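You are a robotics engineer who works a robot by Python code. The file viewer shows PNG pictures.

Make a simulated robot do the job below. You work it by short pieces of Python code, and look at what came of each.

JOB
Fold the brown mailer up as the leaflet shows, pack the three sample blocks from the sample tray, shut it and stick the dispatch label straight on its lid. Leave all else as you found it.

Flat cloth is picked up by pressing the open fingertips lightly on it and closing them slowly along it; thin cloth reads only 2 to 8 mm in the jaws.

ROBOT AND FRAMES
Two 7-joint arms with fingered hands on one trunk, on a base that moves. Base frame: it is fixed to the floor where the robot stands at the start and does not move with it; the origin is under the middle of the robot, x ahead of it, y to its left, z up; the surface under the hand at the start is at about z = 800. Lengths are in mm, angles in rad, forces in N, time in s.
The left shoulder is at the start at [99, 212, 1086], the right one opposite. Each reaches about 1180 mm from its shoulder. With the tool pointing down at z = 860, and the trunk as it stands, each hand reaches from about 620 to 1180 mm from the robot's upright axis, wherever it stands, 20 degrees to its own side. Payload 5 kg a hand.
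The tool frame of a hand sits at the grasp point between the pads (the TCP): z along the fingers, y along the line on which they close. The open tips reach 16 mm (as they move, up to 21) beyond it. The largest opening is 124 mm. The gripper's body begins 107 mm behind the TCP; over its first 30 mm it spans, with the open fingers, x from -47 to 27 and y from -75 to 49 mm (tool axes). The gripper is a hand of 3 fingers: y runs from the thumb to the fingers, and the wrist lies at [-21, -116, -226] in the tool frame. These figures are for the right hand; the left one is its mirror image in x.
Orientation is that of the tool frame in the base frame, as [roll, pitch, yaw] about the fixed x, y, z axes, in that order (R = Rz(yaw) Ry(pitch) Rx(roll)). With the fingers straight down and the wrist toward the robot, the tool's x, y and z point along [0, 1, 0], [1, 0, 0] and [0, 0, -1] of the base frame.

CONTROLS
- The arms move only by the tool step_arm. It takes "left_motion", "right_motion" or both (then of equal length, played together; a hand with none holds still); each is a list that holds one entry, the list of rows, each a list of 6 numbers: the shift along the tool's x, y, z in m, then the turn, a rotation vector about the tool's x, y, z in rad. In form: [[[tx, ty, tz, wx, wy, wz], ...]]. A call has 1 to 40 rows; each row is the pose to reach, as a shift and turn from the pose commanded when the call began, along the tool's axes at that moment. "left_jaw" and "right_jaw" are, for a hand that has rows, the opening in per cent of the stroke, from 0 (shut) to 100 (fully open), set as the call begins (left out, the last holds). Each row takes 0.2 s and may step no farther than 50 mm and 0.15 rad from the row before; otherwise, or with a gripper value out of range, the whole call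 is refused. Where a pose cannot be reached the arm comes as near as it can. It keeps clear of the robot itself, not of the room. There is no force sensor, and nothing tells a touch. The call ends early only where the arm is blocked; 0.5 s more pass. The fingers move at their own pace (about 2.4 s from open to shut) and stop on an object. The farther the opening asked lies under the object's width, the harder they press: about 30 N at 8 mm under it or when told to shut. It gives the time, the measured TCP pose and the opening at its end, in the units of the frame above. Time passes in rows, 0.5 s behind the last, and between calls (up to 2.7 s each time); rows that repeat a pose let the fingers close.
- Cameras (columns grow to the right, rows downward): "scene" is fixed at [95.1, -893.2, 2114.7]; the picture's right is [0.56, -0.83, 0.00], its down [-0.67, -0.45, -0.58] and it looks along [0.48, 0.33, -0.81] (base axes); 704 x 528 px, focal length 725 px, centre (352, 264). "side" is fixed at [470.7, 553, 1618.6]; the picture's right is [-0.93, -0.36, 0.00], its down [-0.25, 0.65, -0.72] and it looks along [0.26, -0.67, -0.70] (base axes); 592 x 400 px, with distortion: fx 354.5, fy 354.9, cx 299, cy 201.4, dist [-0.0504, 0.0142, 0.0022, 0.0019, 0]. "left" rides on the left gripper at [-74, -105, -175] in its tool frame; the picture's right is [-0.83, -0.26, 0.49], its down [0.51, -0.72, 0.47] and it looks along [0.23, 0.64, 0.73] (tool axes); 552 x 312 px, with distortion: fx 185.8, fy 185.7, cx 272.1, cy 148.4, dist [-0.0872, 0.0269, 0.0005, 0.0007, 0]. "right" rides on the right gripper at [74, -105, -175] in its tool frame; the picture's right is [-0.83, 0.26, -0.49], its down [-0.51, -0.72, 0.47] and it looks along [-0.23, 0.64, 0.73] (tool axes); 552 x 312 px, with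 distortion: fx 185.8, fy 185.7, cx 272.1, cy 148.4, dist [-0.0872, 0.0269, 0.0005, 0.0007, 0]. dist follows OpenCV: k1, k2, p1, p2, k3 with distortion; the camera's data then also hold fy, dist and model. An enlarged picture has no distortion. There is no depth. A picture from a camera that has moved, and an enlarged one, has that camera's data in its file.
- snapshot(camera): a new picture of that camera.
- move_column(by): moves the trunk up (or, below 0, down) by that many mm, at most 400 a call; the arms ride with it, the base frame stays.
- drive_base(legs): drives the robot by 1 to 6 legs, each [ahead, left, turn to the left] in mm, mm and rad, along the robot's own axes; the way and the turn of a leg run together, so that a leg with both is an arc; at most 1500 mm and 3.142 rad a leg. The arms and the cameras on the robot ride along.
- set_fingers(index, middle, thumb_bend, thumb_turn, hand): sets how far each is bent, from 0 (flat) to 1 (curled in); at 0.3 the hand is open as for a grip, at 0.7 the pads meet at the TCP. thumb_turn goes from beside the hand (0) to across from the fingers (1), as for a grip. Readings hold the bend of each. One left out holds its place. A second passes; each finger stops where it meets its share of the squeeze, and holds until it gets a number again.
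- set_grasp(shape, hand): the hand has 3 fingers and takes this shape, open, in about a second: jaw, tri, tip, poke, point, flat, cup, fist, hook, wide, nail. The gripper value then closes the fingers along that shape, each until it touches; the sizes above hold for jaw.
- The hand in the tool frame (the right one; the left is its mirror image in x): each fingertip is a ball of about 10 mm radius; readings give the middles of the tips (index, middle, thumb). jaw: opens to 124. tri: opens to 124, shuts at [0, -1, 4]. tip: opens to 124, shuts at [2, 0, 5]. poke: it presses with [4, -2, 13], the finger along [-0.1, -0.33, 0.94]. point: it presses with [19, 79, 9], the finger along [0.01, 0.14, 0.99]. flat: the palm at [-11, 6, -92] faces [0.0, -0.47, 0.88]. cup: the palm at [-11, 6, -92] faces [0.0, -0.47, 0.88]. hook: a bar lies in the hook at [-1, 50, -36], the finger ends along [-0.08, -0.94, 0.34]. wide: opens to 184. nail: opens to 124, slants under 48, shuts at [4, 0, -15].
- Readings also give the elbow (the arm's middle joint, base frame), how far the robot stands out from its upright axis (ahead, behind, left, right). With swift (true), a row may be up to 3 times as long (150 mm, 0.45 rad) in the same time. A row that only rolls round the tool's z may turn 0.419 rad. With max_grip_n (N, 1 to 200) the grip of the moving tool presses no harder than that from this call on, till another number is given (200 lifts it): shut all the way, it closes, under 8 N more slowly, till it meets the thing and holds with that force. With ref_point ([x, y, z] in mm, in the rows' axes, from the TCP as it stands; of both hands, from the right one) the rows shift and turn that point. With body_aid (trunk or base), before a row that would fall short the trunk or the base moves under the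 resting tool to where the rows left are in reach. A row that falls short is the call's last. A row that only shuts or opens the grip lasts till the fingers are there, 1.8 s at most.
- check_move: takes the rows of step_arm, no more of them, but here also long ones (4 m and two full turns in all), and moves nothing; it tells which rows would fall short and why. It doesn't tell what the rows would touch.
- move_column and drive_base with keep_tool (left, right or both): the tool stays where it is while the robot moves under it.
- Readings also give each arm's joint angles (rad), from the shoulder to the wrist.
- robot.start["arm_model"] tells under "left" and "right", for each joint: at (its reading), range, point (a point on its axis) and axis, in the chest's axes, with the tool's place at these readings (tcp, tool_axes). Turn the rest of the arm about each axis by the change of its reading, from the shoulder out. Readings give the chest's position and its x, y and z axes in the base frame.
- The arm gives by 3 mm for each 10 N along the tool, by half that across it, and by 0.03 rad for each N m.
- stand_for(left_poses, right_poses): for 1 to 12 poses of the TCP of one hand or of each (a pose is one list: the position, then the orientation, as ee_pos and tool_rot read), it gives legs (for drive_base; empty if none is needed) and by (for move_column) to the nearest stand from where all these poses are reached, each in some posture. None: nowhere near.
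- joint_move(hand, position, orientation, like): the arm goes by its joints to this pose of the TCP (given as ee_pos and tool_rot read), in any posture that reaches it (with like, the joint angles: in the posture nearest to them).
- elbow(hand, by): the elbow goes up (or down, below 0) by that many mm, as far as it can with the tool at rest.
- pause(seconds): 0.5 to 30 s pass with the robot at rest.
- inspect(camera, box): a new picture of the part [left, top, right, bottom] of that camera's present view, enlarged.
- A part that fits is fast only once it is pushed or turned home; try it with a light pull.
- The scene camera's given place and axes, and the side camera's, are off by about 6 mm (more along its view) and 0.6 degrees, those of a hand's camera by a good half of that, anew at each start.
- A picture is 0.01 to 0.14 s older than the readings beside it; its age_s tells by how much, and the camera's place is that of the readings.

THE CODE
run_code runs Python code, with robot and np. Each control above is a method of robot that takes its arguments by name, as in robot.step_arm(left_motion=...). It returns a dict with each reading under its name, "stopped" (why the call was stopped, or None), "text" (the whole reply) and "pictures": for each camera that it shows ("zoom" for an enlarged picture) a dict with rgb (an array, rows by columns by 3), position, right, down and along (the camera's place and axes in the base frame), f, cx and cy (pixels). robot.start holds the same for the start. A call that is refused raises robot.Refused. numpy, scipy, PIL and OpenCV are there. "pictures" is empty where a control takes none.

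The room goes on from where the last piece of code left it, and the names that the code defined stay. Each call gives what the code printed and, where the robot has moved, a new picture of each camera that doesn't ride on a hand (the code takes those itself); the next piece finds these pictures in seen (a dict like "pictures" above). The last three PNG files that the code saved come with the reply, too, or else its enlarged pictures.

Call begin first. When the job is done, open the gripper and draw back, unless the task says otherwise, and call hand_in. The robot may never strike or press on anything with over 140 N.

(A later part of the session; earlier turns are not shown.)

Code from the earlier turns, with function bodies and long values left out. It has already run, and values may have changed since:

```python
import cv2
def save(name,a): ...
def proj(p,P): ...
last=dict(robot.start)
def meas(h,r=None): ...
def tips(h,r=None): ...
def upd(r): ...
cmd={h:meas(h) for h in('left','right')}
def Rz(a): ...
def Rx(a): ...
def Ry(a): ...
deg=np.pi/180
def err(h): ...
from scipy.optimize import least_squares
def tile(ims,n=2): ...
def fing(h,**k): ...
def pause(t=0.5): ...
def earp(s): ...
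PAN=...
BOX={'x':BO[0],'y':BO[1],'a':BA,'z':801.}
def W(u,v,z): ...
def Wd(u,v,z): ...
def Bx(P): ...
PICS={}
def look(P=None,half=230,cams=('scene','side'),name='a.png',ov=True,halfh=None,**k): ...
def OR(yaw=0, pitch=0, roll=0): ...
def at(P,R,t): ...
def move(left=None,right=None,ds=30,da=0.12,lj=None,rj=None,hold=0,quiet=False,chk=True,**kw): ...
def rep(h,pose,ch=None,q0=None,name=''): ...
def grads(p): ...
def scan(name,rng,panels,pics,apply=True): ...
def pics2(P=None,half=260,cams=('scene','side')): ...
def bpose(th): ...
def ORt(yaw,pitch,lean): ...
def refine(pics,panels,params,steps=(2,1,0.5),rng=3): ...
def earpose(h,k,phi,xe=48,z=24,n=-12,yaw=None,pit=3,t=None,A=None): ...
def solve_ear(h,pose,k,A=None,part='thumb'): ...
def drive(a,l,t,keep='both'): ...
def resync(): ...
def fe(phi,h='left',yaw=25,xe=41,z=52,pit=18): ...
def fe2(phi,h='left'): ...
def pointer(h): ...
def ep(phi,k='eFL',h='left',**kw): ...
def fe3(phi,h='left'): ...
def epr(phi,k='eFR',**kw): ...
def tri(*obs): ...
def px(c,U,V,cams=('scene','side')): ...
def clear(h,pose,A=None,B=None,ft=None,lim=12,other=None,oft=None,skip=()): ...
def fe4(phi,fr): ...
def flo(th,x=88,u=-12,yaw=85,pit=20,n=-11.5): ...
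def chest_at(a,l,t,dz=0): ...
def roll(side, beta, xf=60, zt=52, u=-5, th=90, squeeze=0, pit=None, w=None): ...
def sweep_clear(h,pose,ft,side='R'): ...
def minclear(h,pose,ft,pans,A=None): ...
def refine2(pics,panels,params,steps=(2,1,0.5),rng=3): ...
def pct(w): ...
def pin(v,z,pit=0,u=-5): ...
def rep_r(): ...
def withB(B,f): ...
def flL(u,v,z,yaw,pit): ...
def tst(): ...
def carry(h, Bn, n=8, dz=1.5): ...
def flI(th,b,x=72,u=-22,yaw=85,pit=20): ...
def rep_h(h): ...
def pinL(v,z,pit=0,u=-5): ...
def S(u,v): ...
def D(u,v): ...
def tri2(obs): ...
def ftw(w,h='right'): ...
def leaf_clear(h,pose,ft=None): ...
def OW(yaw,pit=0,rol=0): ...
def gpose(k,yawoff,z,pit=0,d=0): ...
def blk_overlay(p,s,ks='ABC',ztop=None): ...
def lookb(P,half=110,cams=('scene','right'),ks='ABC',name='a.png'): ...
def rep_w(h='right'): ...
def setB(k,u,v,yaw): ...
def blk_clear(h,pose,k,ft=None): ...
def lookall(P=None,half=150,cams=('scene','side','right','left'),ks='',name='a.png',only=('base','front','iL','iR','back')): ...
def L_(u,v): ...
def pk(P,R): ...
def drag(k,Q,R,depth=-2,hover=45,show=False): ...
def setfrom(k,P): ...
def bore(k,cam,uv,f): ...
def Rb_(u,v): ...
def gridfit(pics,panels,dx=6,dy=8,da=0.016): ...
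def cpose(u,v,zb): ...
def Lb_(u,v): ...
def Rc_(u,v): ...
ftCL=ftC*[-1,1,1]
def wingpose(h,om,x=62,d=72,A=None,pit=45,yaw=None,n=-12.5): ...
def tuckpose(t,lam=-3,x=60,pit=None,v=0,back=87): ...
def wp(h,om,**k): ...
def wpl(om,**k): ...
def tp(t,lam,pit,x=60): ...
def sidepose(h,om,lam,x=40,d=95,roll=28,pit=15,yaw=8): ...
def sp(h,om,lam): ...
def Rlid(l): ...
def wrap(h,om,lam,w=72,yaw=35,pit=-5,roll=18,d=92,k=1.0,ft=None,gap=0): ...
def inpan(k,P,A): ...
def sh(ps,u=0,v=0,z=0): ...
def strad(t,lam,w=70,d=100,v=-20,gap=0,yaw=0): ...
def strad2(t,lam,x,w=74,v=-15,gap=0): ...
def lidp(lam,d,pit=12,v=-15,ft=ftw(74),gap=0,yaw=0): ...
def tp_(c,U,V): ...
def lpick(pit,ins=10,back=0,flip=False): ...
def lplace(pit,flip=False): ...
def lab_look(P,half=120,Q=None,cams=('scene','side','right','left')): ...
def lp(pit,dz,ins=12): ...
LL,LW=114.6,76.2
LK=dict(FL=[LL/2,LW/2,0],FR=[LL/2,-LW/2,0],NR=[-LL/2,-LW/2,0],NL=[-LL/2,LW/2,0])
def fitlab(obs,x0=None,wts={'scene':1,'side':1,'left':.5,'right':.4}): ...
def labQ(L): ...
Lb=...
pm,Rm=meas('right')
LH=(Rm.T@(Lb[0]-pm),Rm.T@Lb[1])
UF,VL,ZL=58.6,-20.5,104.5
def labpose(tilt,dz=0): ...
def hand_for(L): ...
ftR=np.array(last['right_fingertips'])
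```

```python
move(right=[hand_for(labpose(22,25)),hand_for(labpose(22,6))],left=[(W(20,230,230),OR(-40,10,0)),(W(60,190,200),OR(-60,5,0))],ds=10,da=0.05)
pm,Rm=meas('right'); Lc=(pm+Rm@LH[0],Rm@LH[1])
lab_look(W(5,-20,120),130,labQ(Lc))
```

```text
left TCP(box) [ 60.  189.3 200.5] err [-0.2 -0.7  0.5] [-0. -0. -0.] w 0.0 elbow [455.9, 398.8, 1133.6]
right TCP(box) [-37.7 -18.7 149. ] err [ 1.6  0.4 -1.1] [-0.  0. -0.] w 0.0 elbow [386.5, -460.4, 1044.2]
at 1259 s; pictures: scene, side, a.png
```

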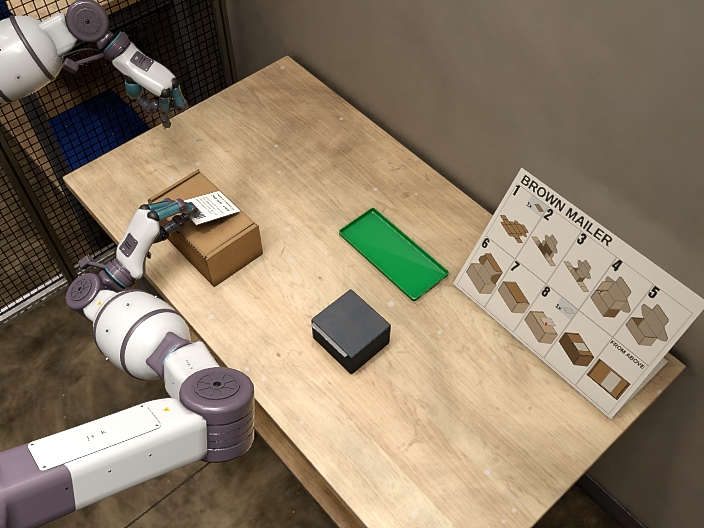

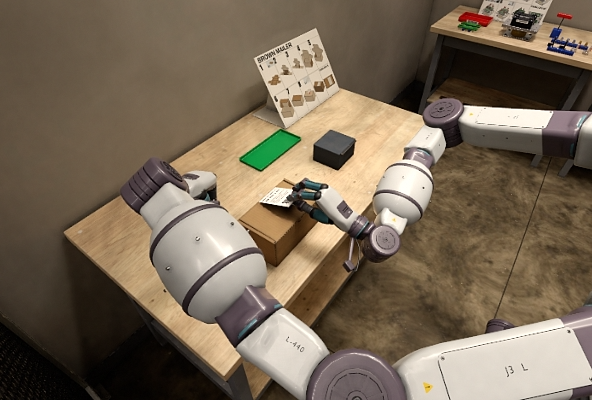

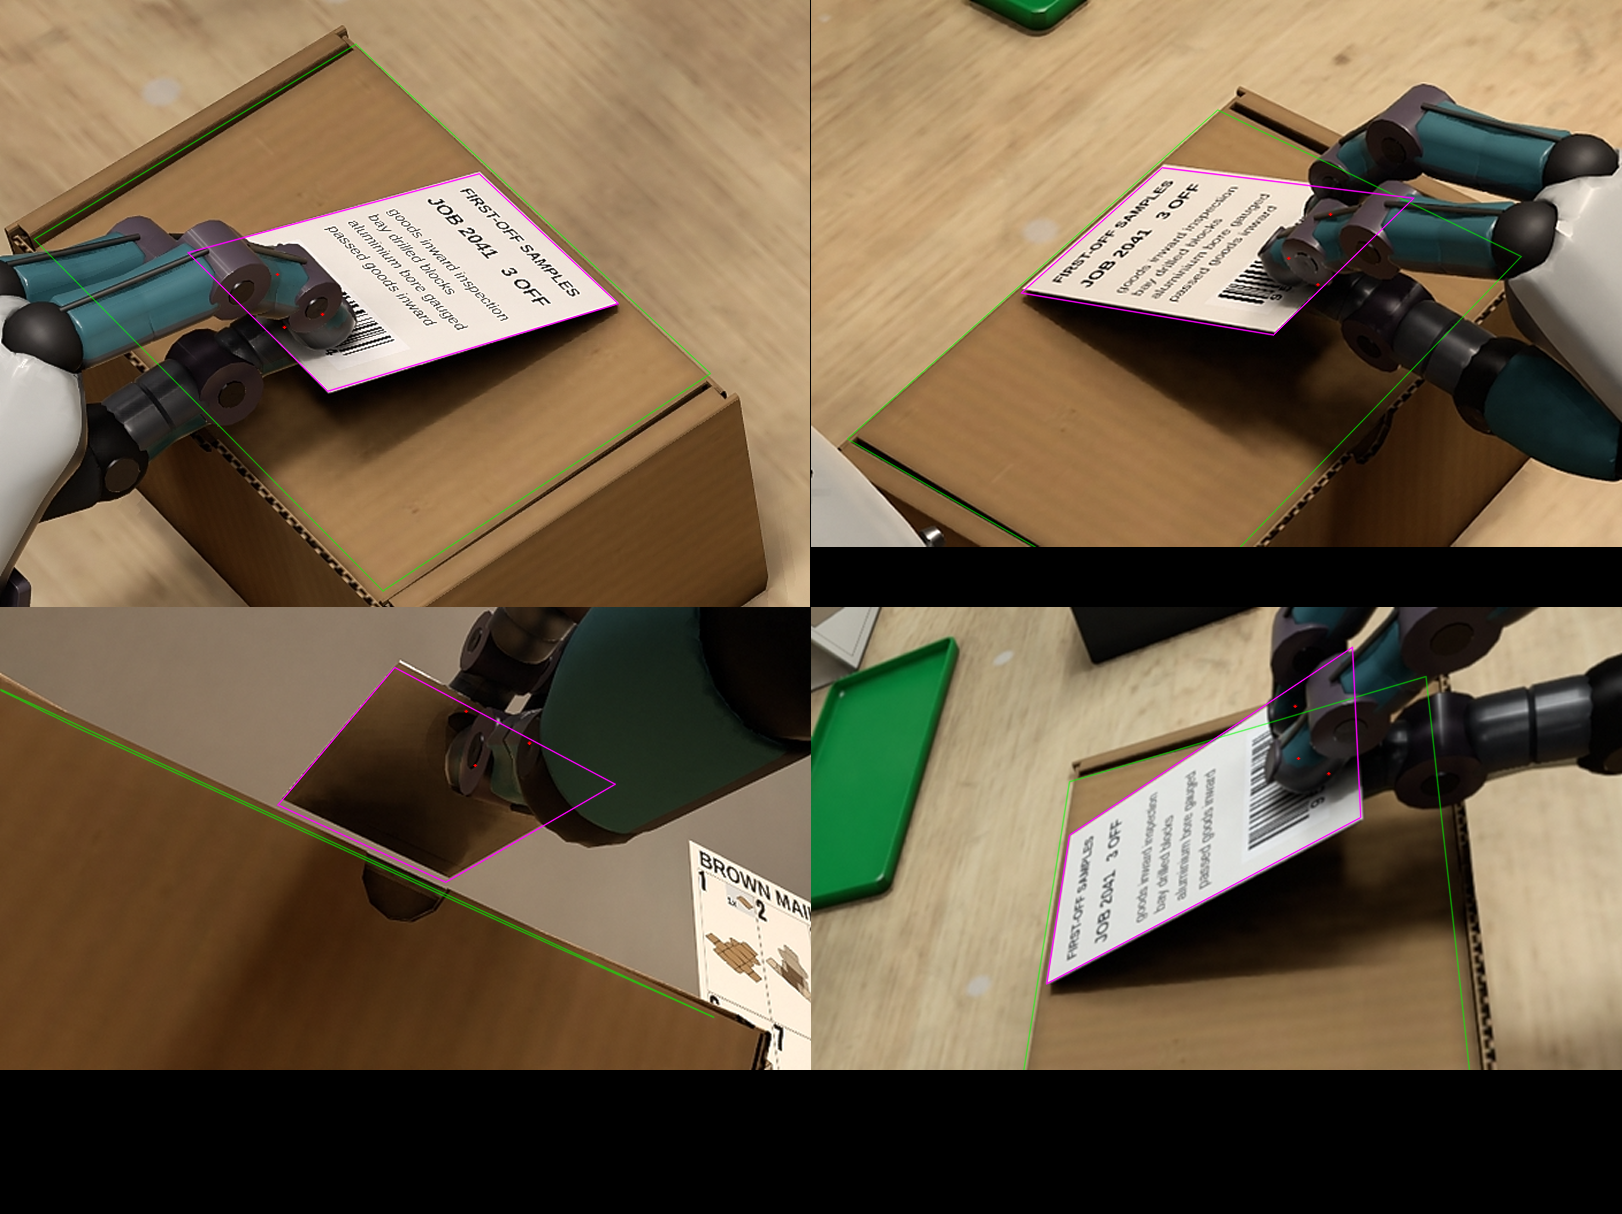

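```python
UF=56.6; VL=-20.8
move(right=[hand_for(labpose(22,3)),hand_for(labpose(22,0.3))],ds=1.5)
pm,Rm=meas('right'); Lc=(pm+Rm@LH[0],Rm@LH[1]); print(Bx(np.array(labQ(Lc))).round(1))
lab_look(W(5,-20,115),130,labQ(Lc))
def rect(p,z=104.3,s=3.4,uu=85,vv=120):
    V,U=np.meshgrid(np.arange(vv,-vv,-1/s),np.arange(uu,-uu,-1/s)); O=W(0,0,z)
    P=O+U[...,None]*Wd(1,0,0)+V[...,None]*Wd(0,1,0); uv=proj(p,P.reshape(-1,3)).reshape(*U.shape,2).astype(np.float32)
    im=cv2.remap(p['rgb'],uv[...,0],uv[...,1],cv2.INTER_CUBIC)
    for u in(-65,-56.6,58,66.5): y=int((uu-u)*s); im[y,::6]=(255,0,0)
    for v in(98,17.5,-58.6,-98): x=int((vv-v)*s); im[::6,x]=(255,0,0)
    return im
save('b.png',tile([rect(PICS[c]) for c in('scene','side')]))
```

```text
right TCP(box) [-42.  -20.3 144.8] err [-0.9 -0.3  0.4] [-0. -0.  0.] w 0.0 elbow [386.2, -457.5, 1044.6]
[[-50.5  16.8 148. ]
 [ 55.8  16.8 105.3]
 [ 55.9 -59.4 105.4]
 [-50.5 -59.4 148.2]]
at 1261 s; pictures: scene, side, a.png, b.png
```

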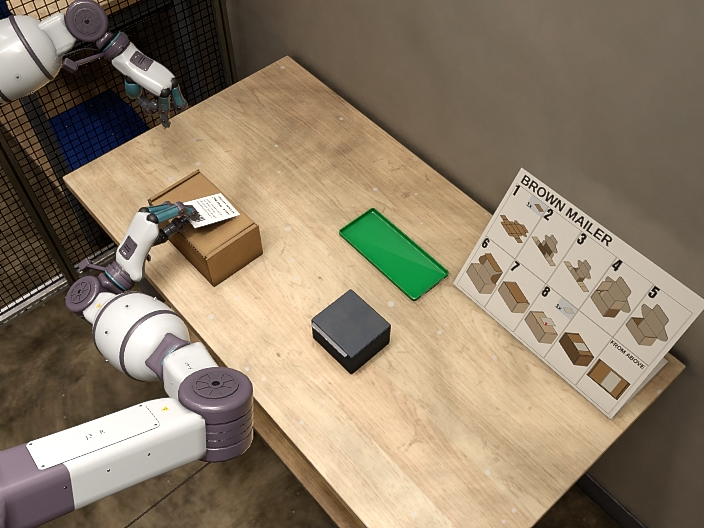

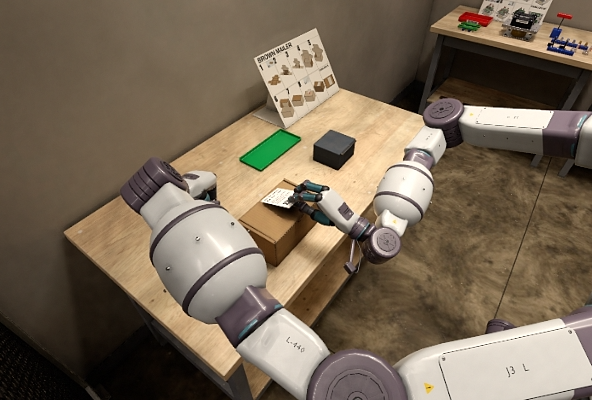

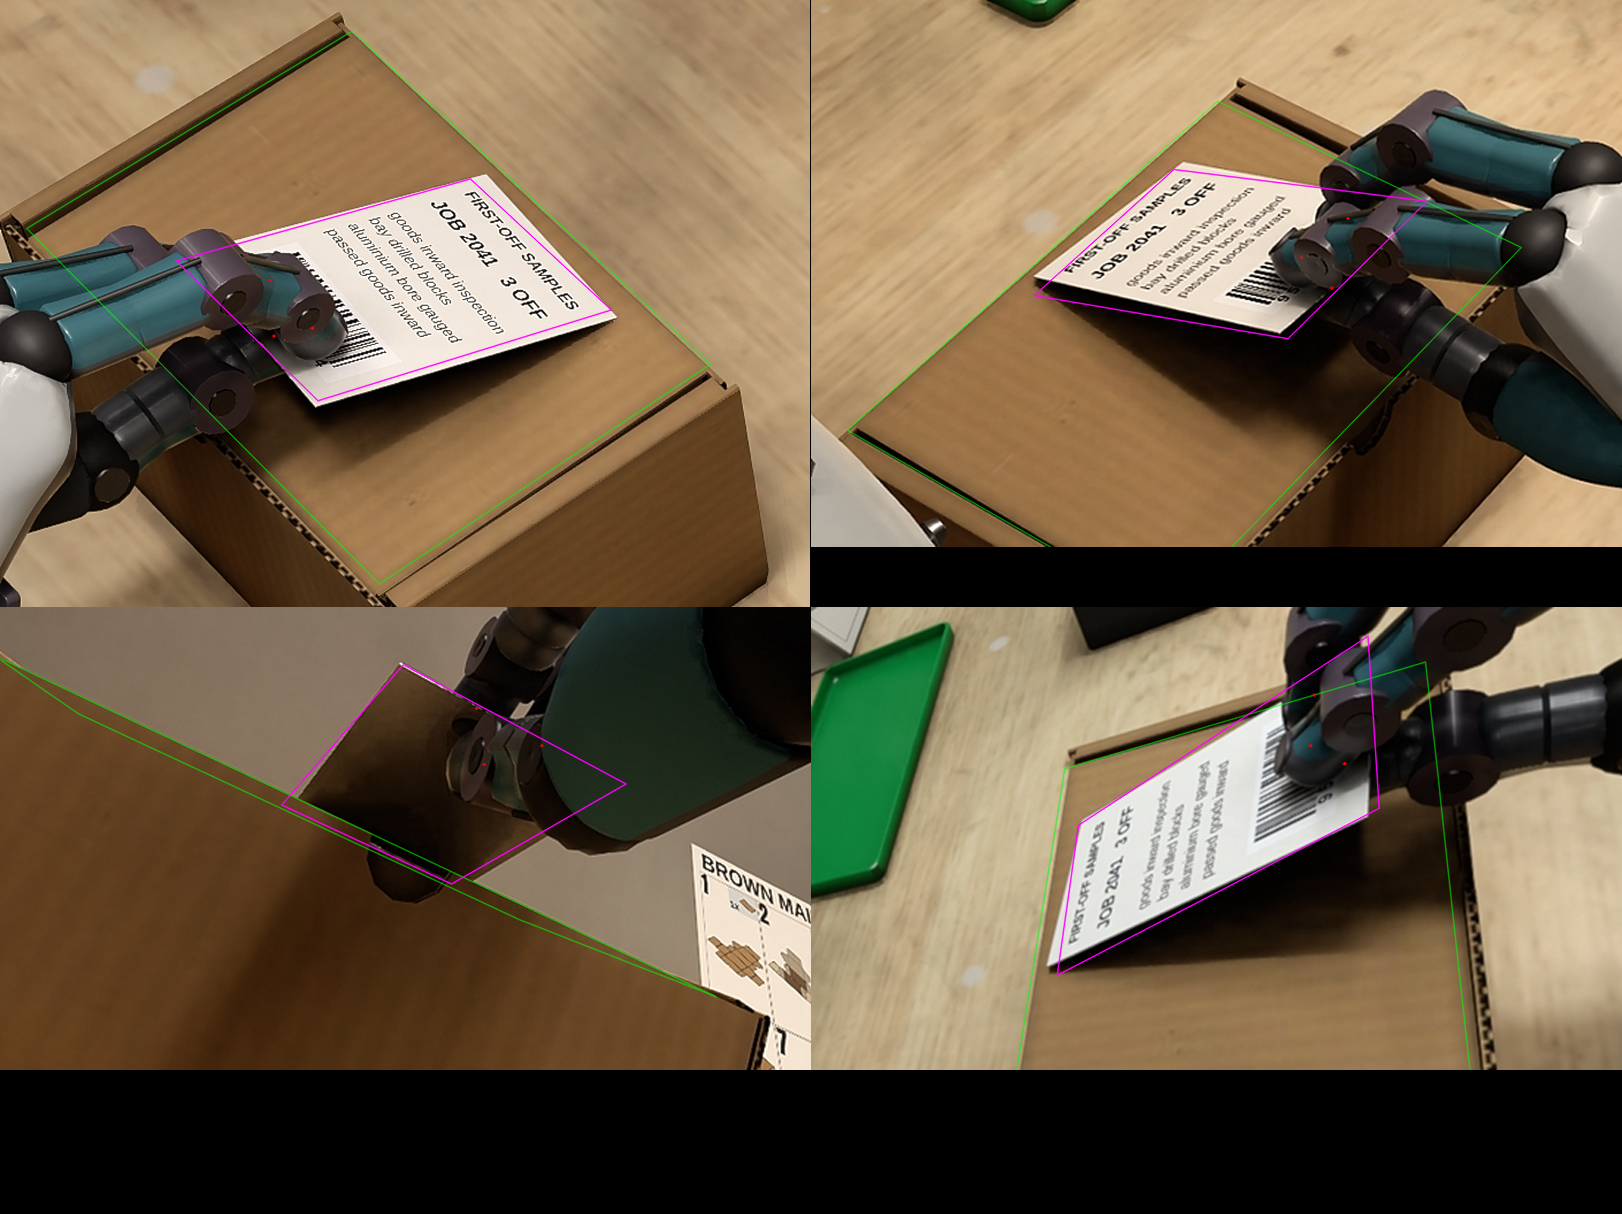

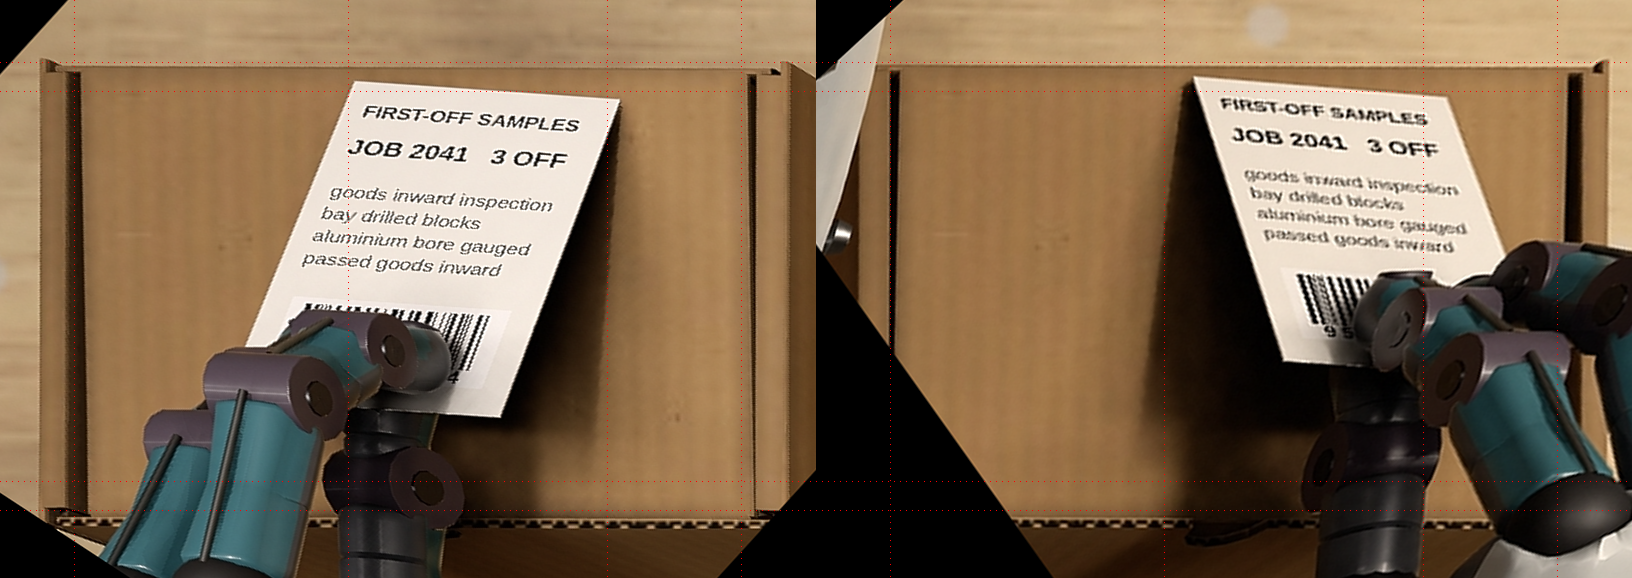

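```python
Lb=fitlab([('scene','FL',487,175),('scene','FR',617,318),('scene','NR',315,406),('side','FL',1034,276),('side','FR',1183,162),('side','NL',1281,333),('left','FL',1048,965),('left','FR',1080,820),('left','NL',1369,812),('right','NL',401,663)],x0=np.array([3,-20,126,0,22,0.]))
print(Bx(np.array(labQ(Lb))).round(1))
print([(Lb[1].T@(t-Lb[0])).round(1) for t in tips('right')],last['right_fingertips'])
lab_look(W(45,-20,108),65)
```

```text
label centre(box) [  3.8 -23.5 127.2] roll,tilt,yaw [ 1.83 20.7  -2.5 ] res [0.8 0.7 0.4 0.7 0.1 0.5 1.3 1.4 1.2 0.3]
[[-47.7  16.8 148.6]
 [ 59.4  12.2 108.1]
 [ 55.3 -63.9 105.8]
 [-51.8 -59.2 146.3]]
[array([-44.7,   9.9,   8.5]), array([-44.4, -14. ,   8.3]), array([-45.3,   2.2,  -8. ])] [[8.0, 8.3, 5.4], [-15.8, 7.3, 4.1], [1.0, -8.4, 3.5]]
at 1261 s; pictures: a.png
```

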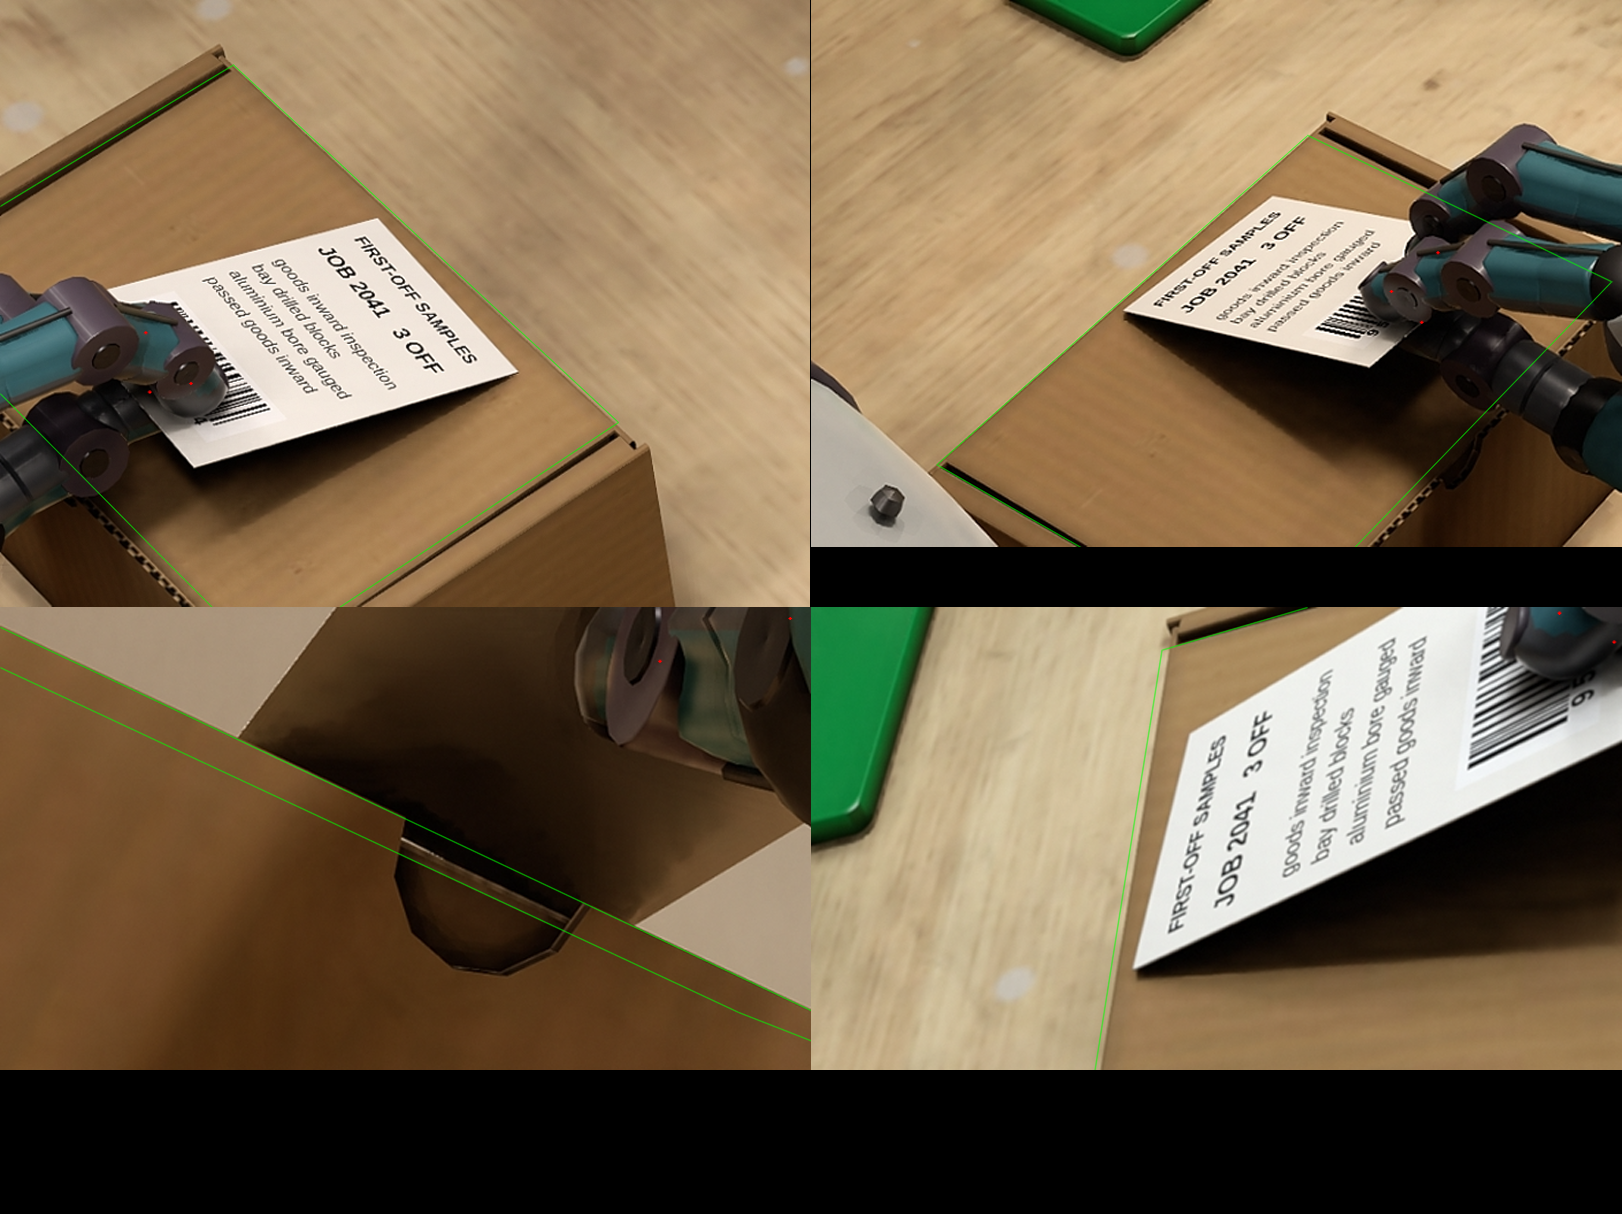

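```python
pm,Rm=meas('right'); LH=(Rm.T@(Lb[0]-pm),Rm.T@Lb[1])
UF=57.5; VL=-20.5
RP=OR(-72,2,0); ftP=np.array(last['left_fingertips'][0])
def lpoke(u,v,z): return at(W(u,v,z),RP,ftP)
R0=cmd['right']
move(right=[sh(R0,0,0,3),hand_for(labpose(21.5,3)),hand_for(labpose(21.5,0.8))],left=[lpoke(60,90,175),lpoke(58,-10,150),lpoke(56,VL,130)],ds=15,da=0.06)
pm,Rm=meas('right'); Lc=(pm+Rm@LH[0],Rm@LH[1]); print(Bx(np.array(labQ(Lc))).round(1),last['right_fingertips'],Bx(tips('left')[0]))
lab_look(W(15,-20,118),110,labQ(Lc))
```

```text
left TCP(box) [ 59.1 -19.2 133. ] err [-1.4 -0.7 -0.4] [-0.  0.  0.] w 0.0 elbow [494.6, 293.7, 1106.1]
right TCP(box) [-42.1 -20.  143.8] err [-0.8 -0.6 -0.7] [-0.  0. -0.] w 0.0 elbow [380.7, -475.1, 1052.4]
[[-49.6  16.9 146.5]
 [ 56.9  16.6 104.2]
 [ 56.7 -59.6 104.3]
 [-49.8 -59.3 146.7]] [[8.3, 6.6, 4.9], [-15.2, 7.7, 4.1], [1.0, -8.4, 3.5]] [ 54.8  -21.56 129.65]
at 1265 s; pictures: scene, side, a.png
```

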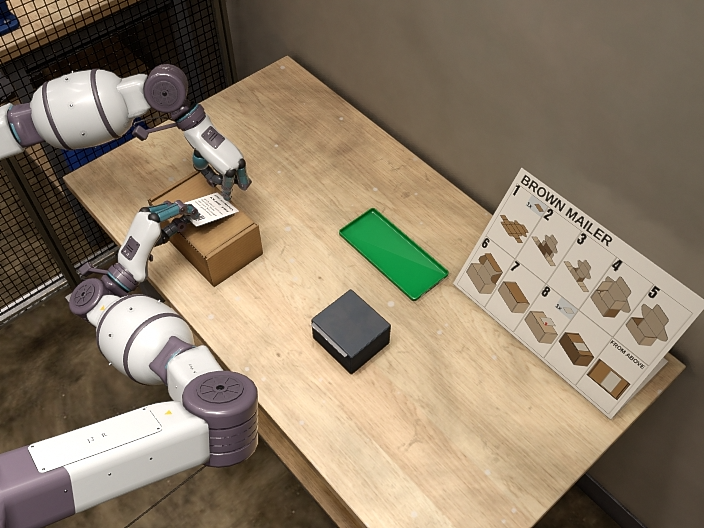

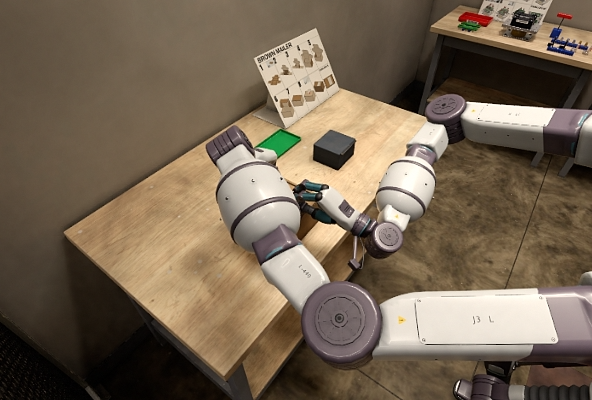

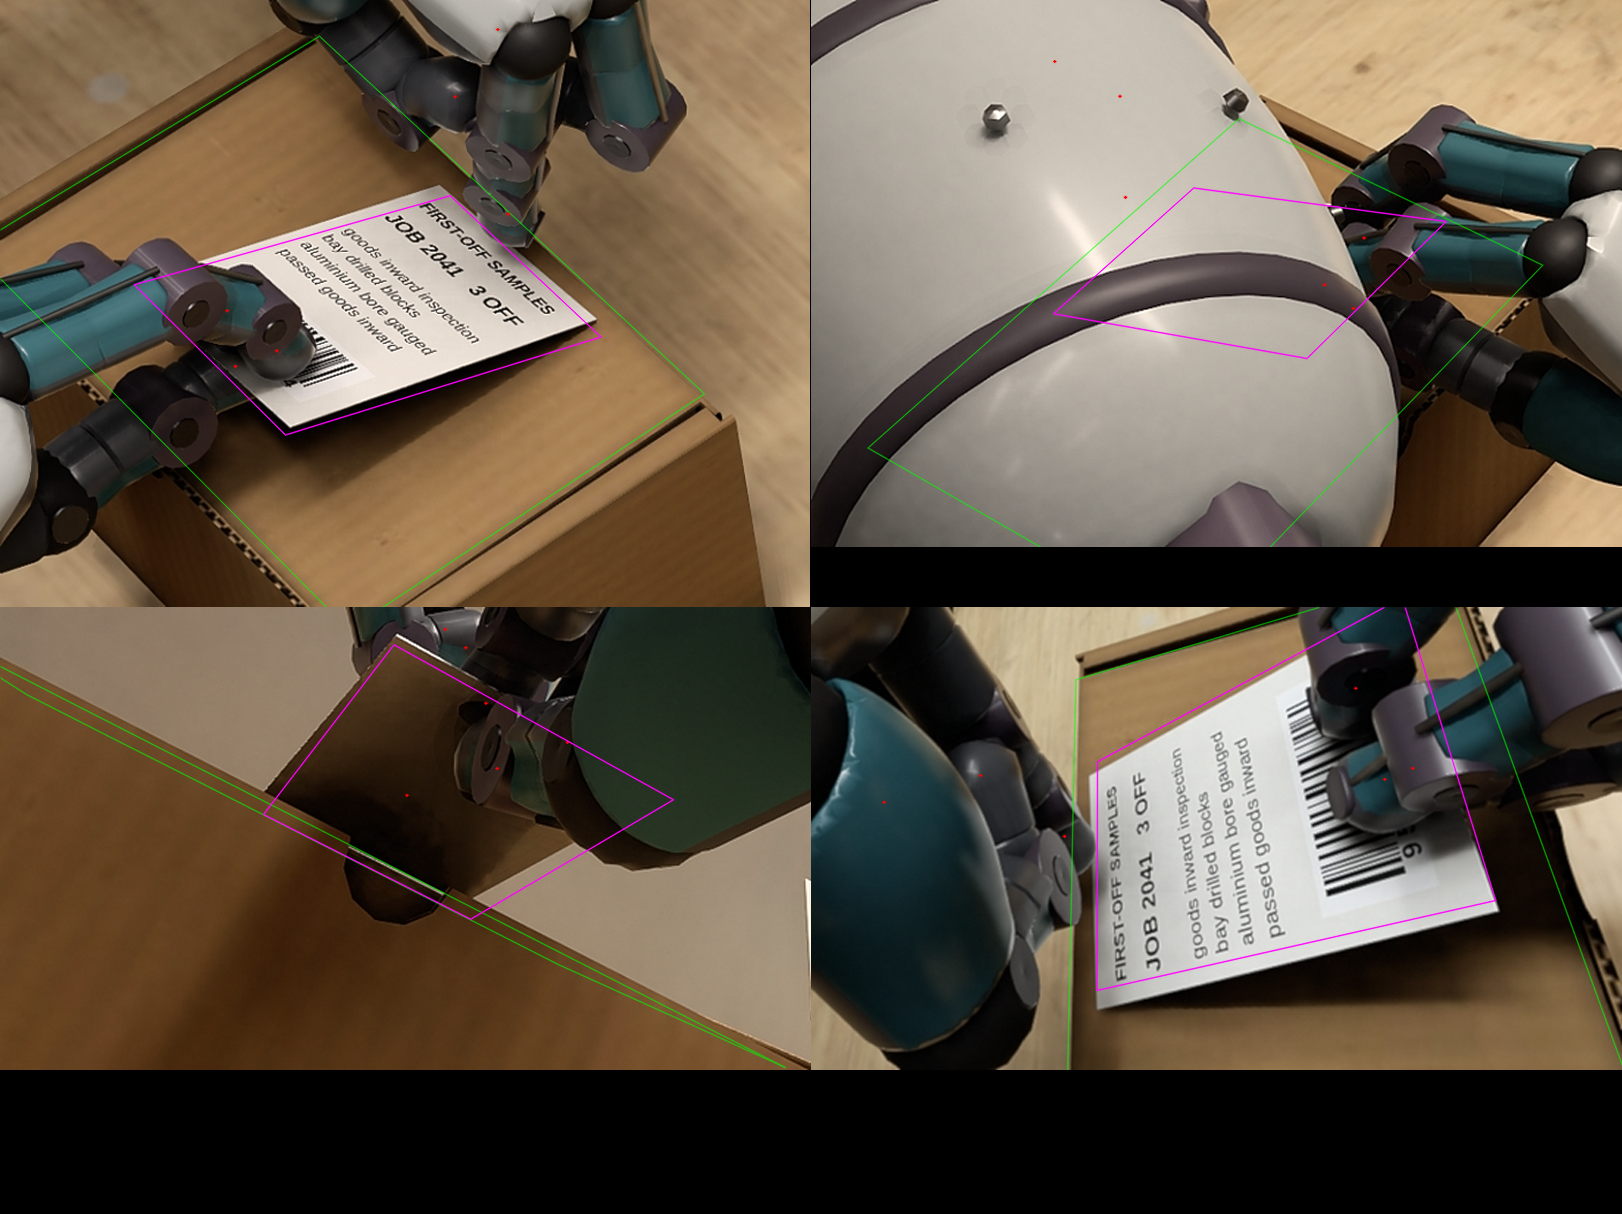

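```python
Lb=fitlab([('scene','FL',440,186),('scene','FR',597,321),('scene','NR',290,427),('left','FL',1097,1009),('left','FR',1089,775),('left','NL',1499,911),('right','NL',397,635)],x0=np.array([3,-20,126,0,22,0.]))
Q=Bx(np.array(labQ(Lb))); print(Q.round(1))
print([(Lb[1].T@(t-Lb[0])).round(1) for t in tips('right')])
```

```text
label centre(box) [  4.8 -18.2 125.8] roll,tilt,yaw [-0.25 21.55  1.86] res [0.4 0.2 0.4 0.3 0.2 1.5 2.7]
[[-49.8  18.2 146.7]
 [ 56.7  21.6 104.6]
 [ 59.3 -54.5 104.9]
 [-47.2 -58.  147. ]]
[array([-45.9,   8.3,   6.2]), array([-46. , -15.2,   7.8]), array([-46.3,   0.6,  -8.7])]
at 1265 s; pictures: none, as the robot has not moved
```

```python
pm,Rm=meas('right'); LH=(Rm.T@(Lb[0]-pm),Rm.T@Lb[1])
R0=cmd['right']; e=err('right')[0]
move(right=[sh(R0,0,0,2),hand_for(labpose(21.3,2.5)),hand_for(labpose(21.3,0.6))],left=[lpoke(55.5,VL,126),lpoke(55.5,VL,123),lpoke(55.5,VL,120)],ds=3,quiet=True)
move(left=[lpoke(55.3,VL,116.5),lpoke(55.3,VL,113.5)],ds=1.5)
pm,Rm=meas('right'); Lc=(pm+Rm@LH[0],Rm@LH[1]); print(Bx(np.array(labQ(Lc))).round(1),last['right_fingertips'],last['left_fingertips'][0],Bx(tips('left')[0]))
lab_look(W(15,-20,118),110,labQ(labpose(21.3)))
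```

```text
left TCP(box) [ 60.1 -18.5 121.7] err [ 0.5 -0.5  4.8] [-0.01  0.    0.  ] w 0.0 elbow [496.1, 295.5, 1102.9]
[[-49.8  16.5 146.1]
 [ 57.   16.8 104.7]
 [ 57.1 -59.4 104.3]
 [-49.7 -59.7 145.8]] [[8.3, 6.6, 4.9], [-15.2, 7.7, 4.1], [1.0, -8.4, 3.5]] [-4.8, 0.8, 3.4] [ 55.87 -20.9  118.35]
at 1268 s; pictures: scene, side, a.png
```

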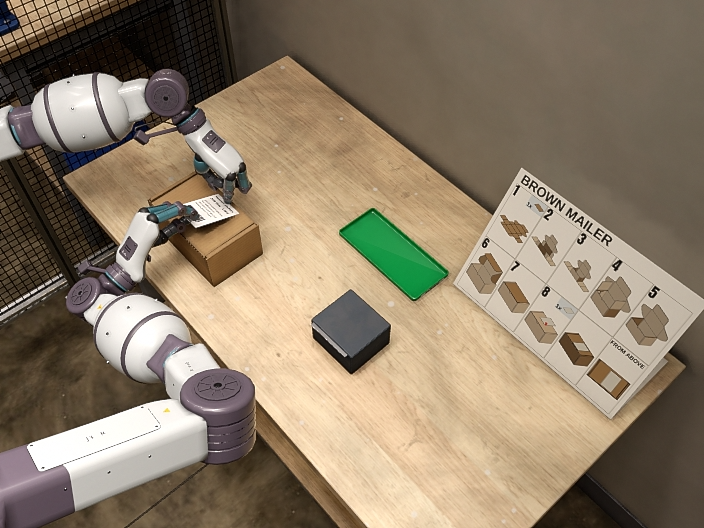

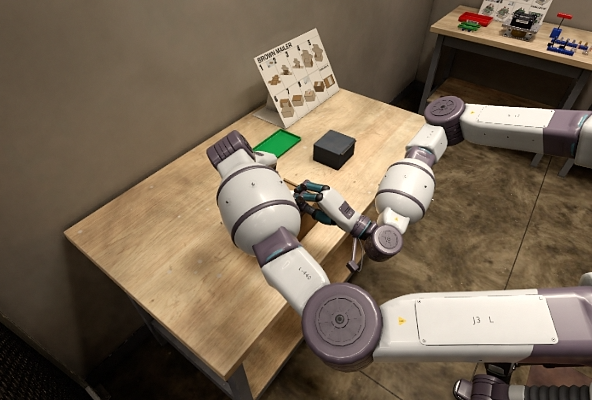

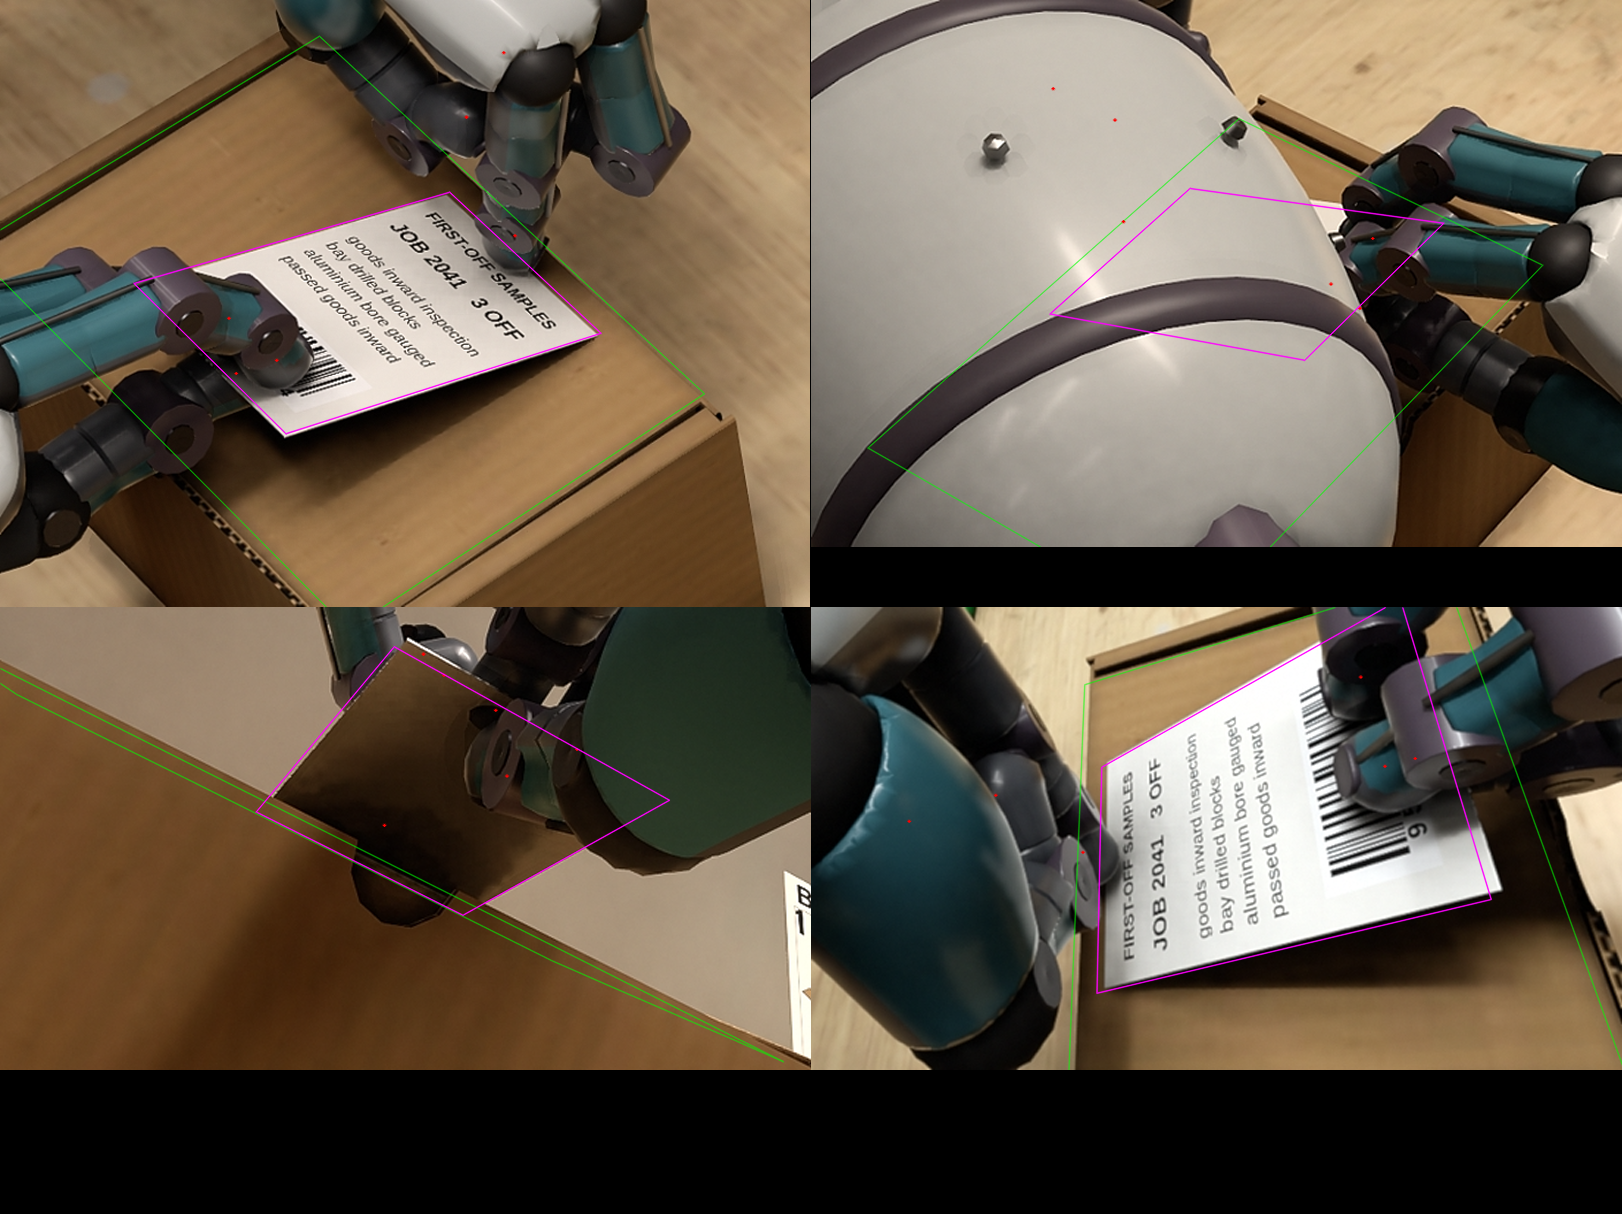

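```python
fing('right',index=0.55,middle=0.55)
ft=np.array(last['right_fingertips']); print(ft,last['right_bend'],Bx(tips('right')).round(1))
Rn=cmd['right'][1]; th0=Bx(cmd['right'][0]+Rn@ft[2]); print(th0)
def thp(u,z,dp): return at(W(u,th0[1],z),Rlid(-dp)@Rn,ft[2])
TP=[thp(-46,129.5,6),thp(-52,123,11),thp(-59,119,14),thp(-70,118,14),thp(-88,118,14)]
for p in TP: print(clear('right',p,ft=ft,lim=10,other=cmd['left'],oft=ftCL))
lab_look(W(5,-20,118),110,labQ(labpose(21.3)))
```

```text
[[  7.9  22.2   5.9]
 [-15.   28.    5.3]
 [  1.   -8.4   3.5]] [0.61, 0.58, 0.72, 1.0] [[-30.9 -13.7 162.2]
 [-28.7 -36.5 168. ]
 [-42.6 -21.3 134. ]]
[-42.21 -19.86 134.66]
front:thumb2:6 lid:thumb2:6 tuck:thumb2:6
front:thumb3:4 lid:thumb3:4 tuck:thumb3:4
front:thumb3:3 lid:thumb3:2 tuck:thumb3:2
front:thumb3:4 lid:thumb3:4 tuck:thumb3:4
at 1269 s; pictures: scene, side, a.png
```

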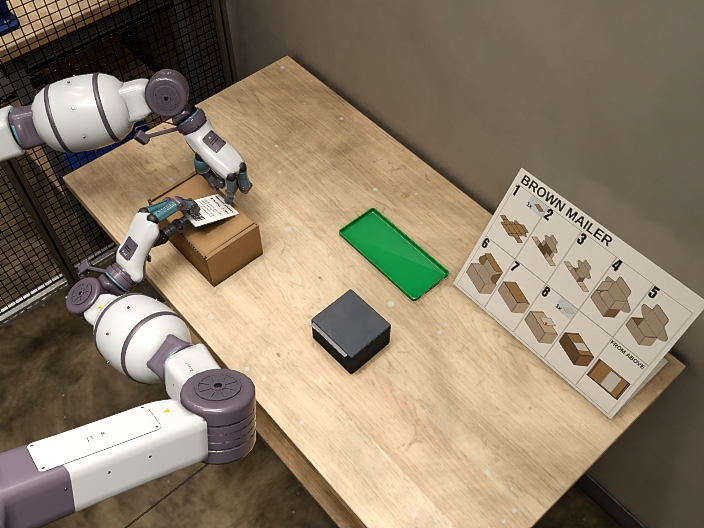

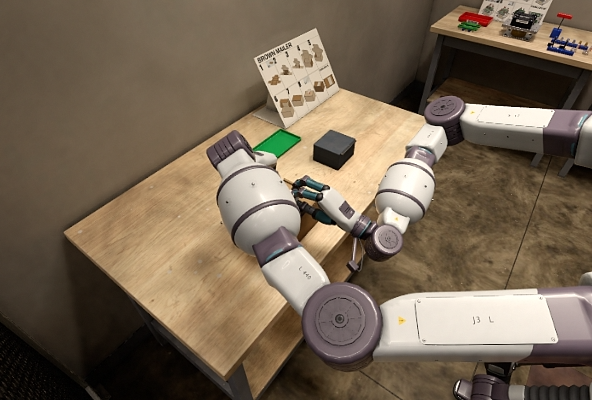

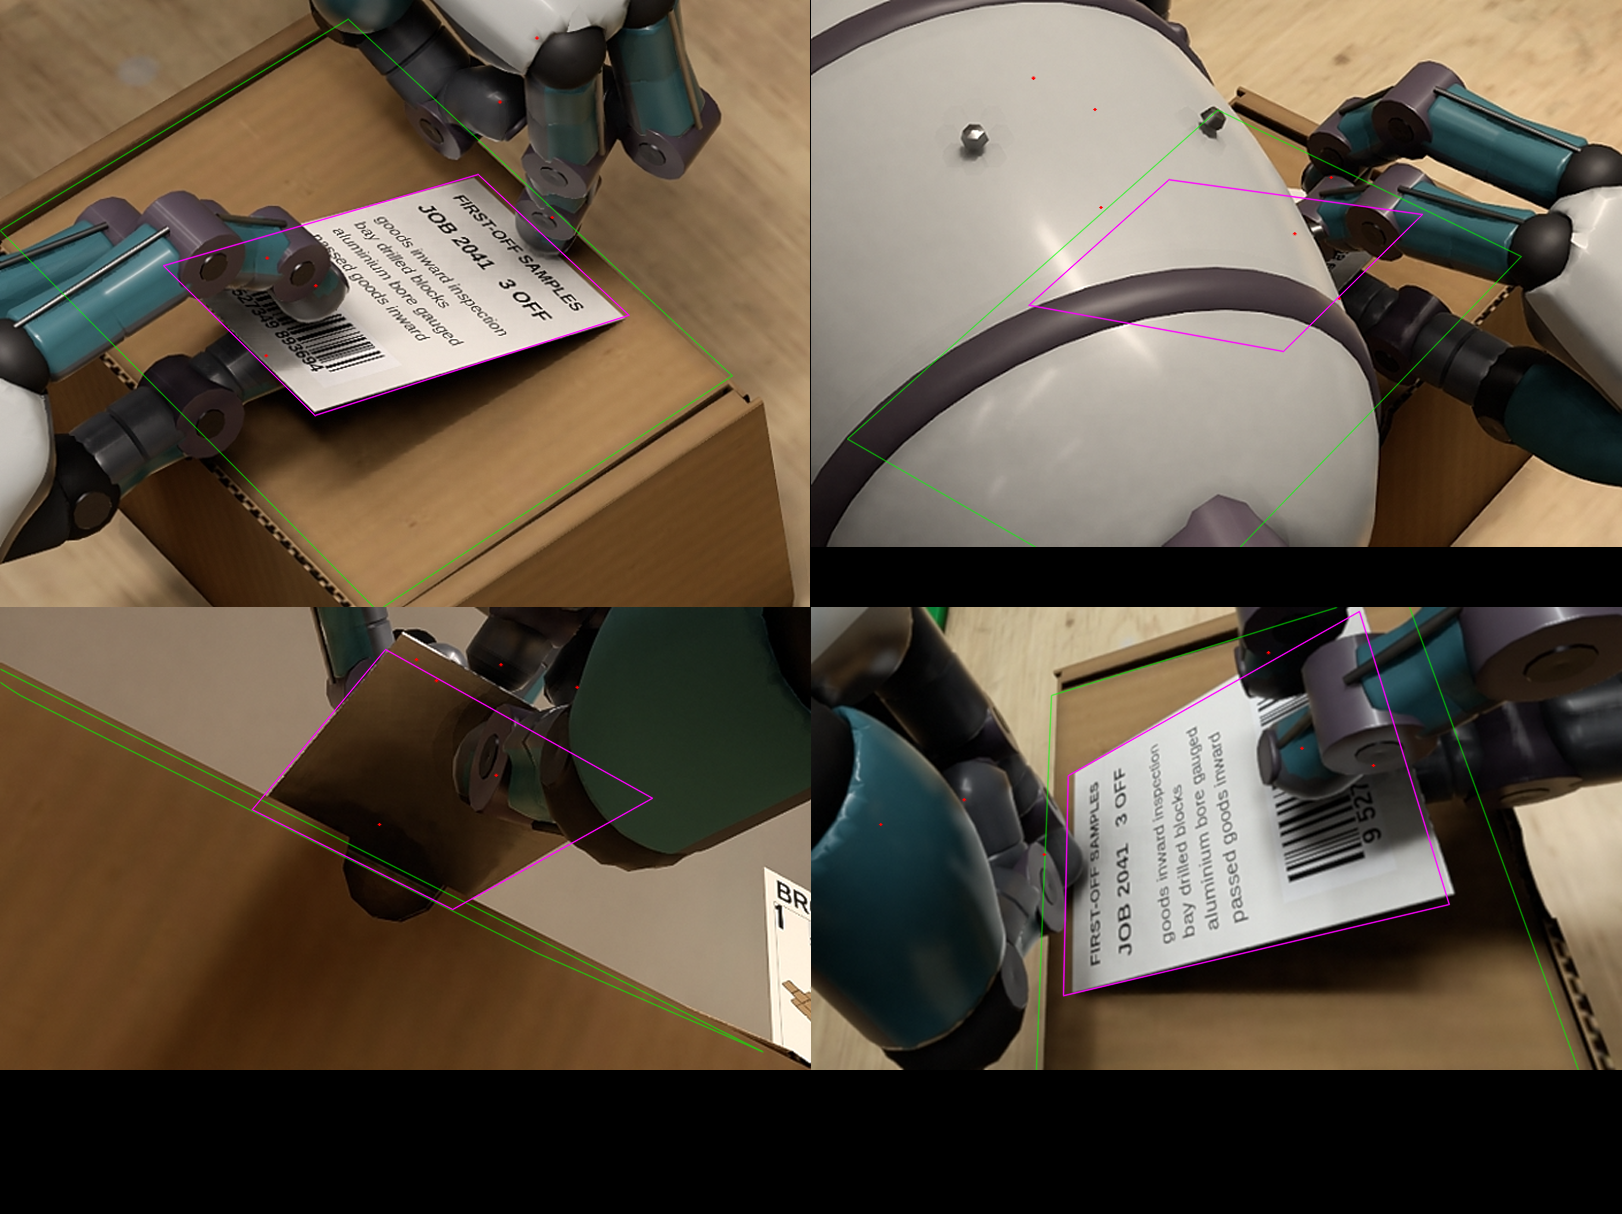

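```python
move(right=[thp(-46,130,6),thp(-52,123.5,11)],ds=1.5,da=0.025)
print(Bx(tips('right')[2]),err('left')[0],Bx(tips('left')[0]))
lab_look(W(0,-20,112),110,labQ(labpose(14.5)))
```

```text
right TCP(box) [-50.7 -20.  134.4] err [0.3 0.7 1.9] [-0. -0.  0.] w 26.8 elbow [379.5, -476.4, 1049.5]
[-51.2  -19.79 124.44] [-0.54  0.22  3.13] [ 55.58 -19.56 116.13]
at 1272 s; pictures: scene, side, a.png
```

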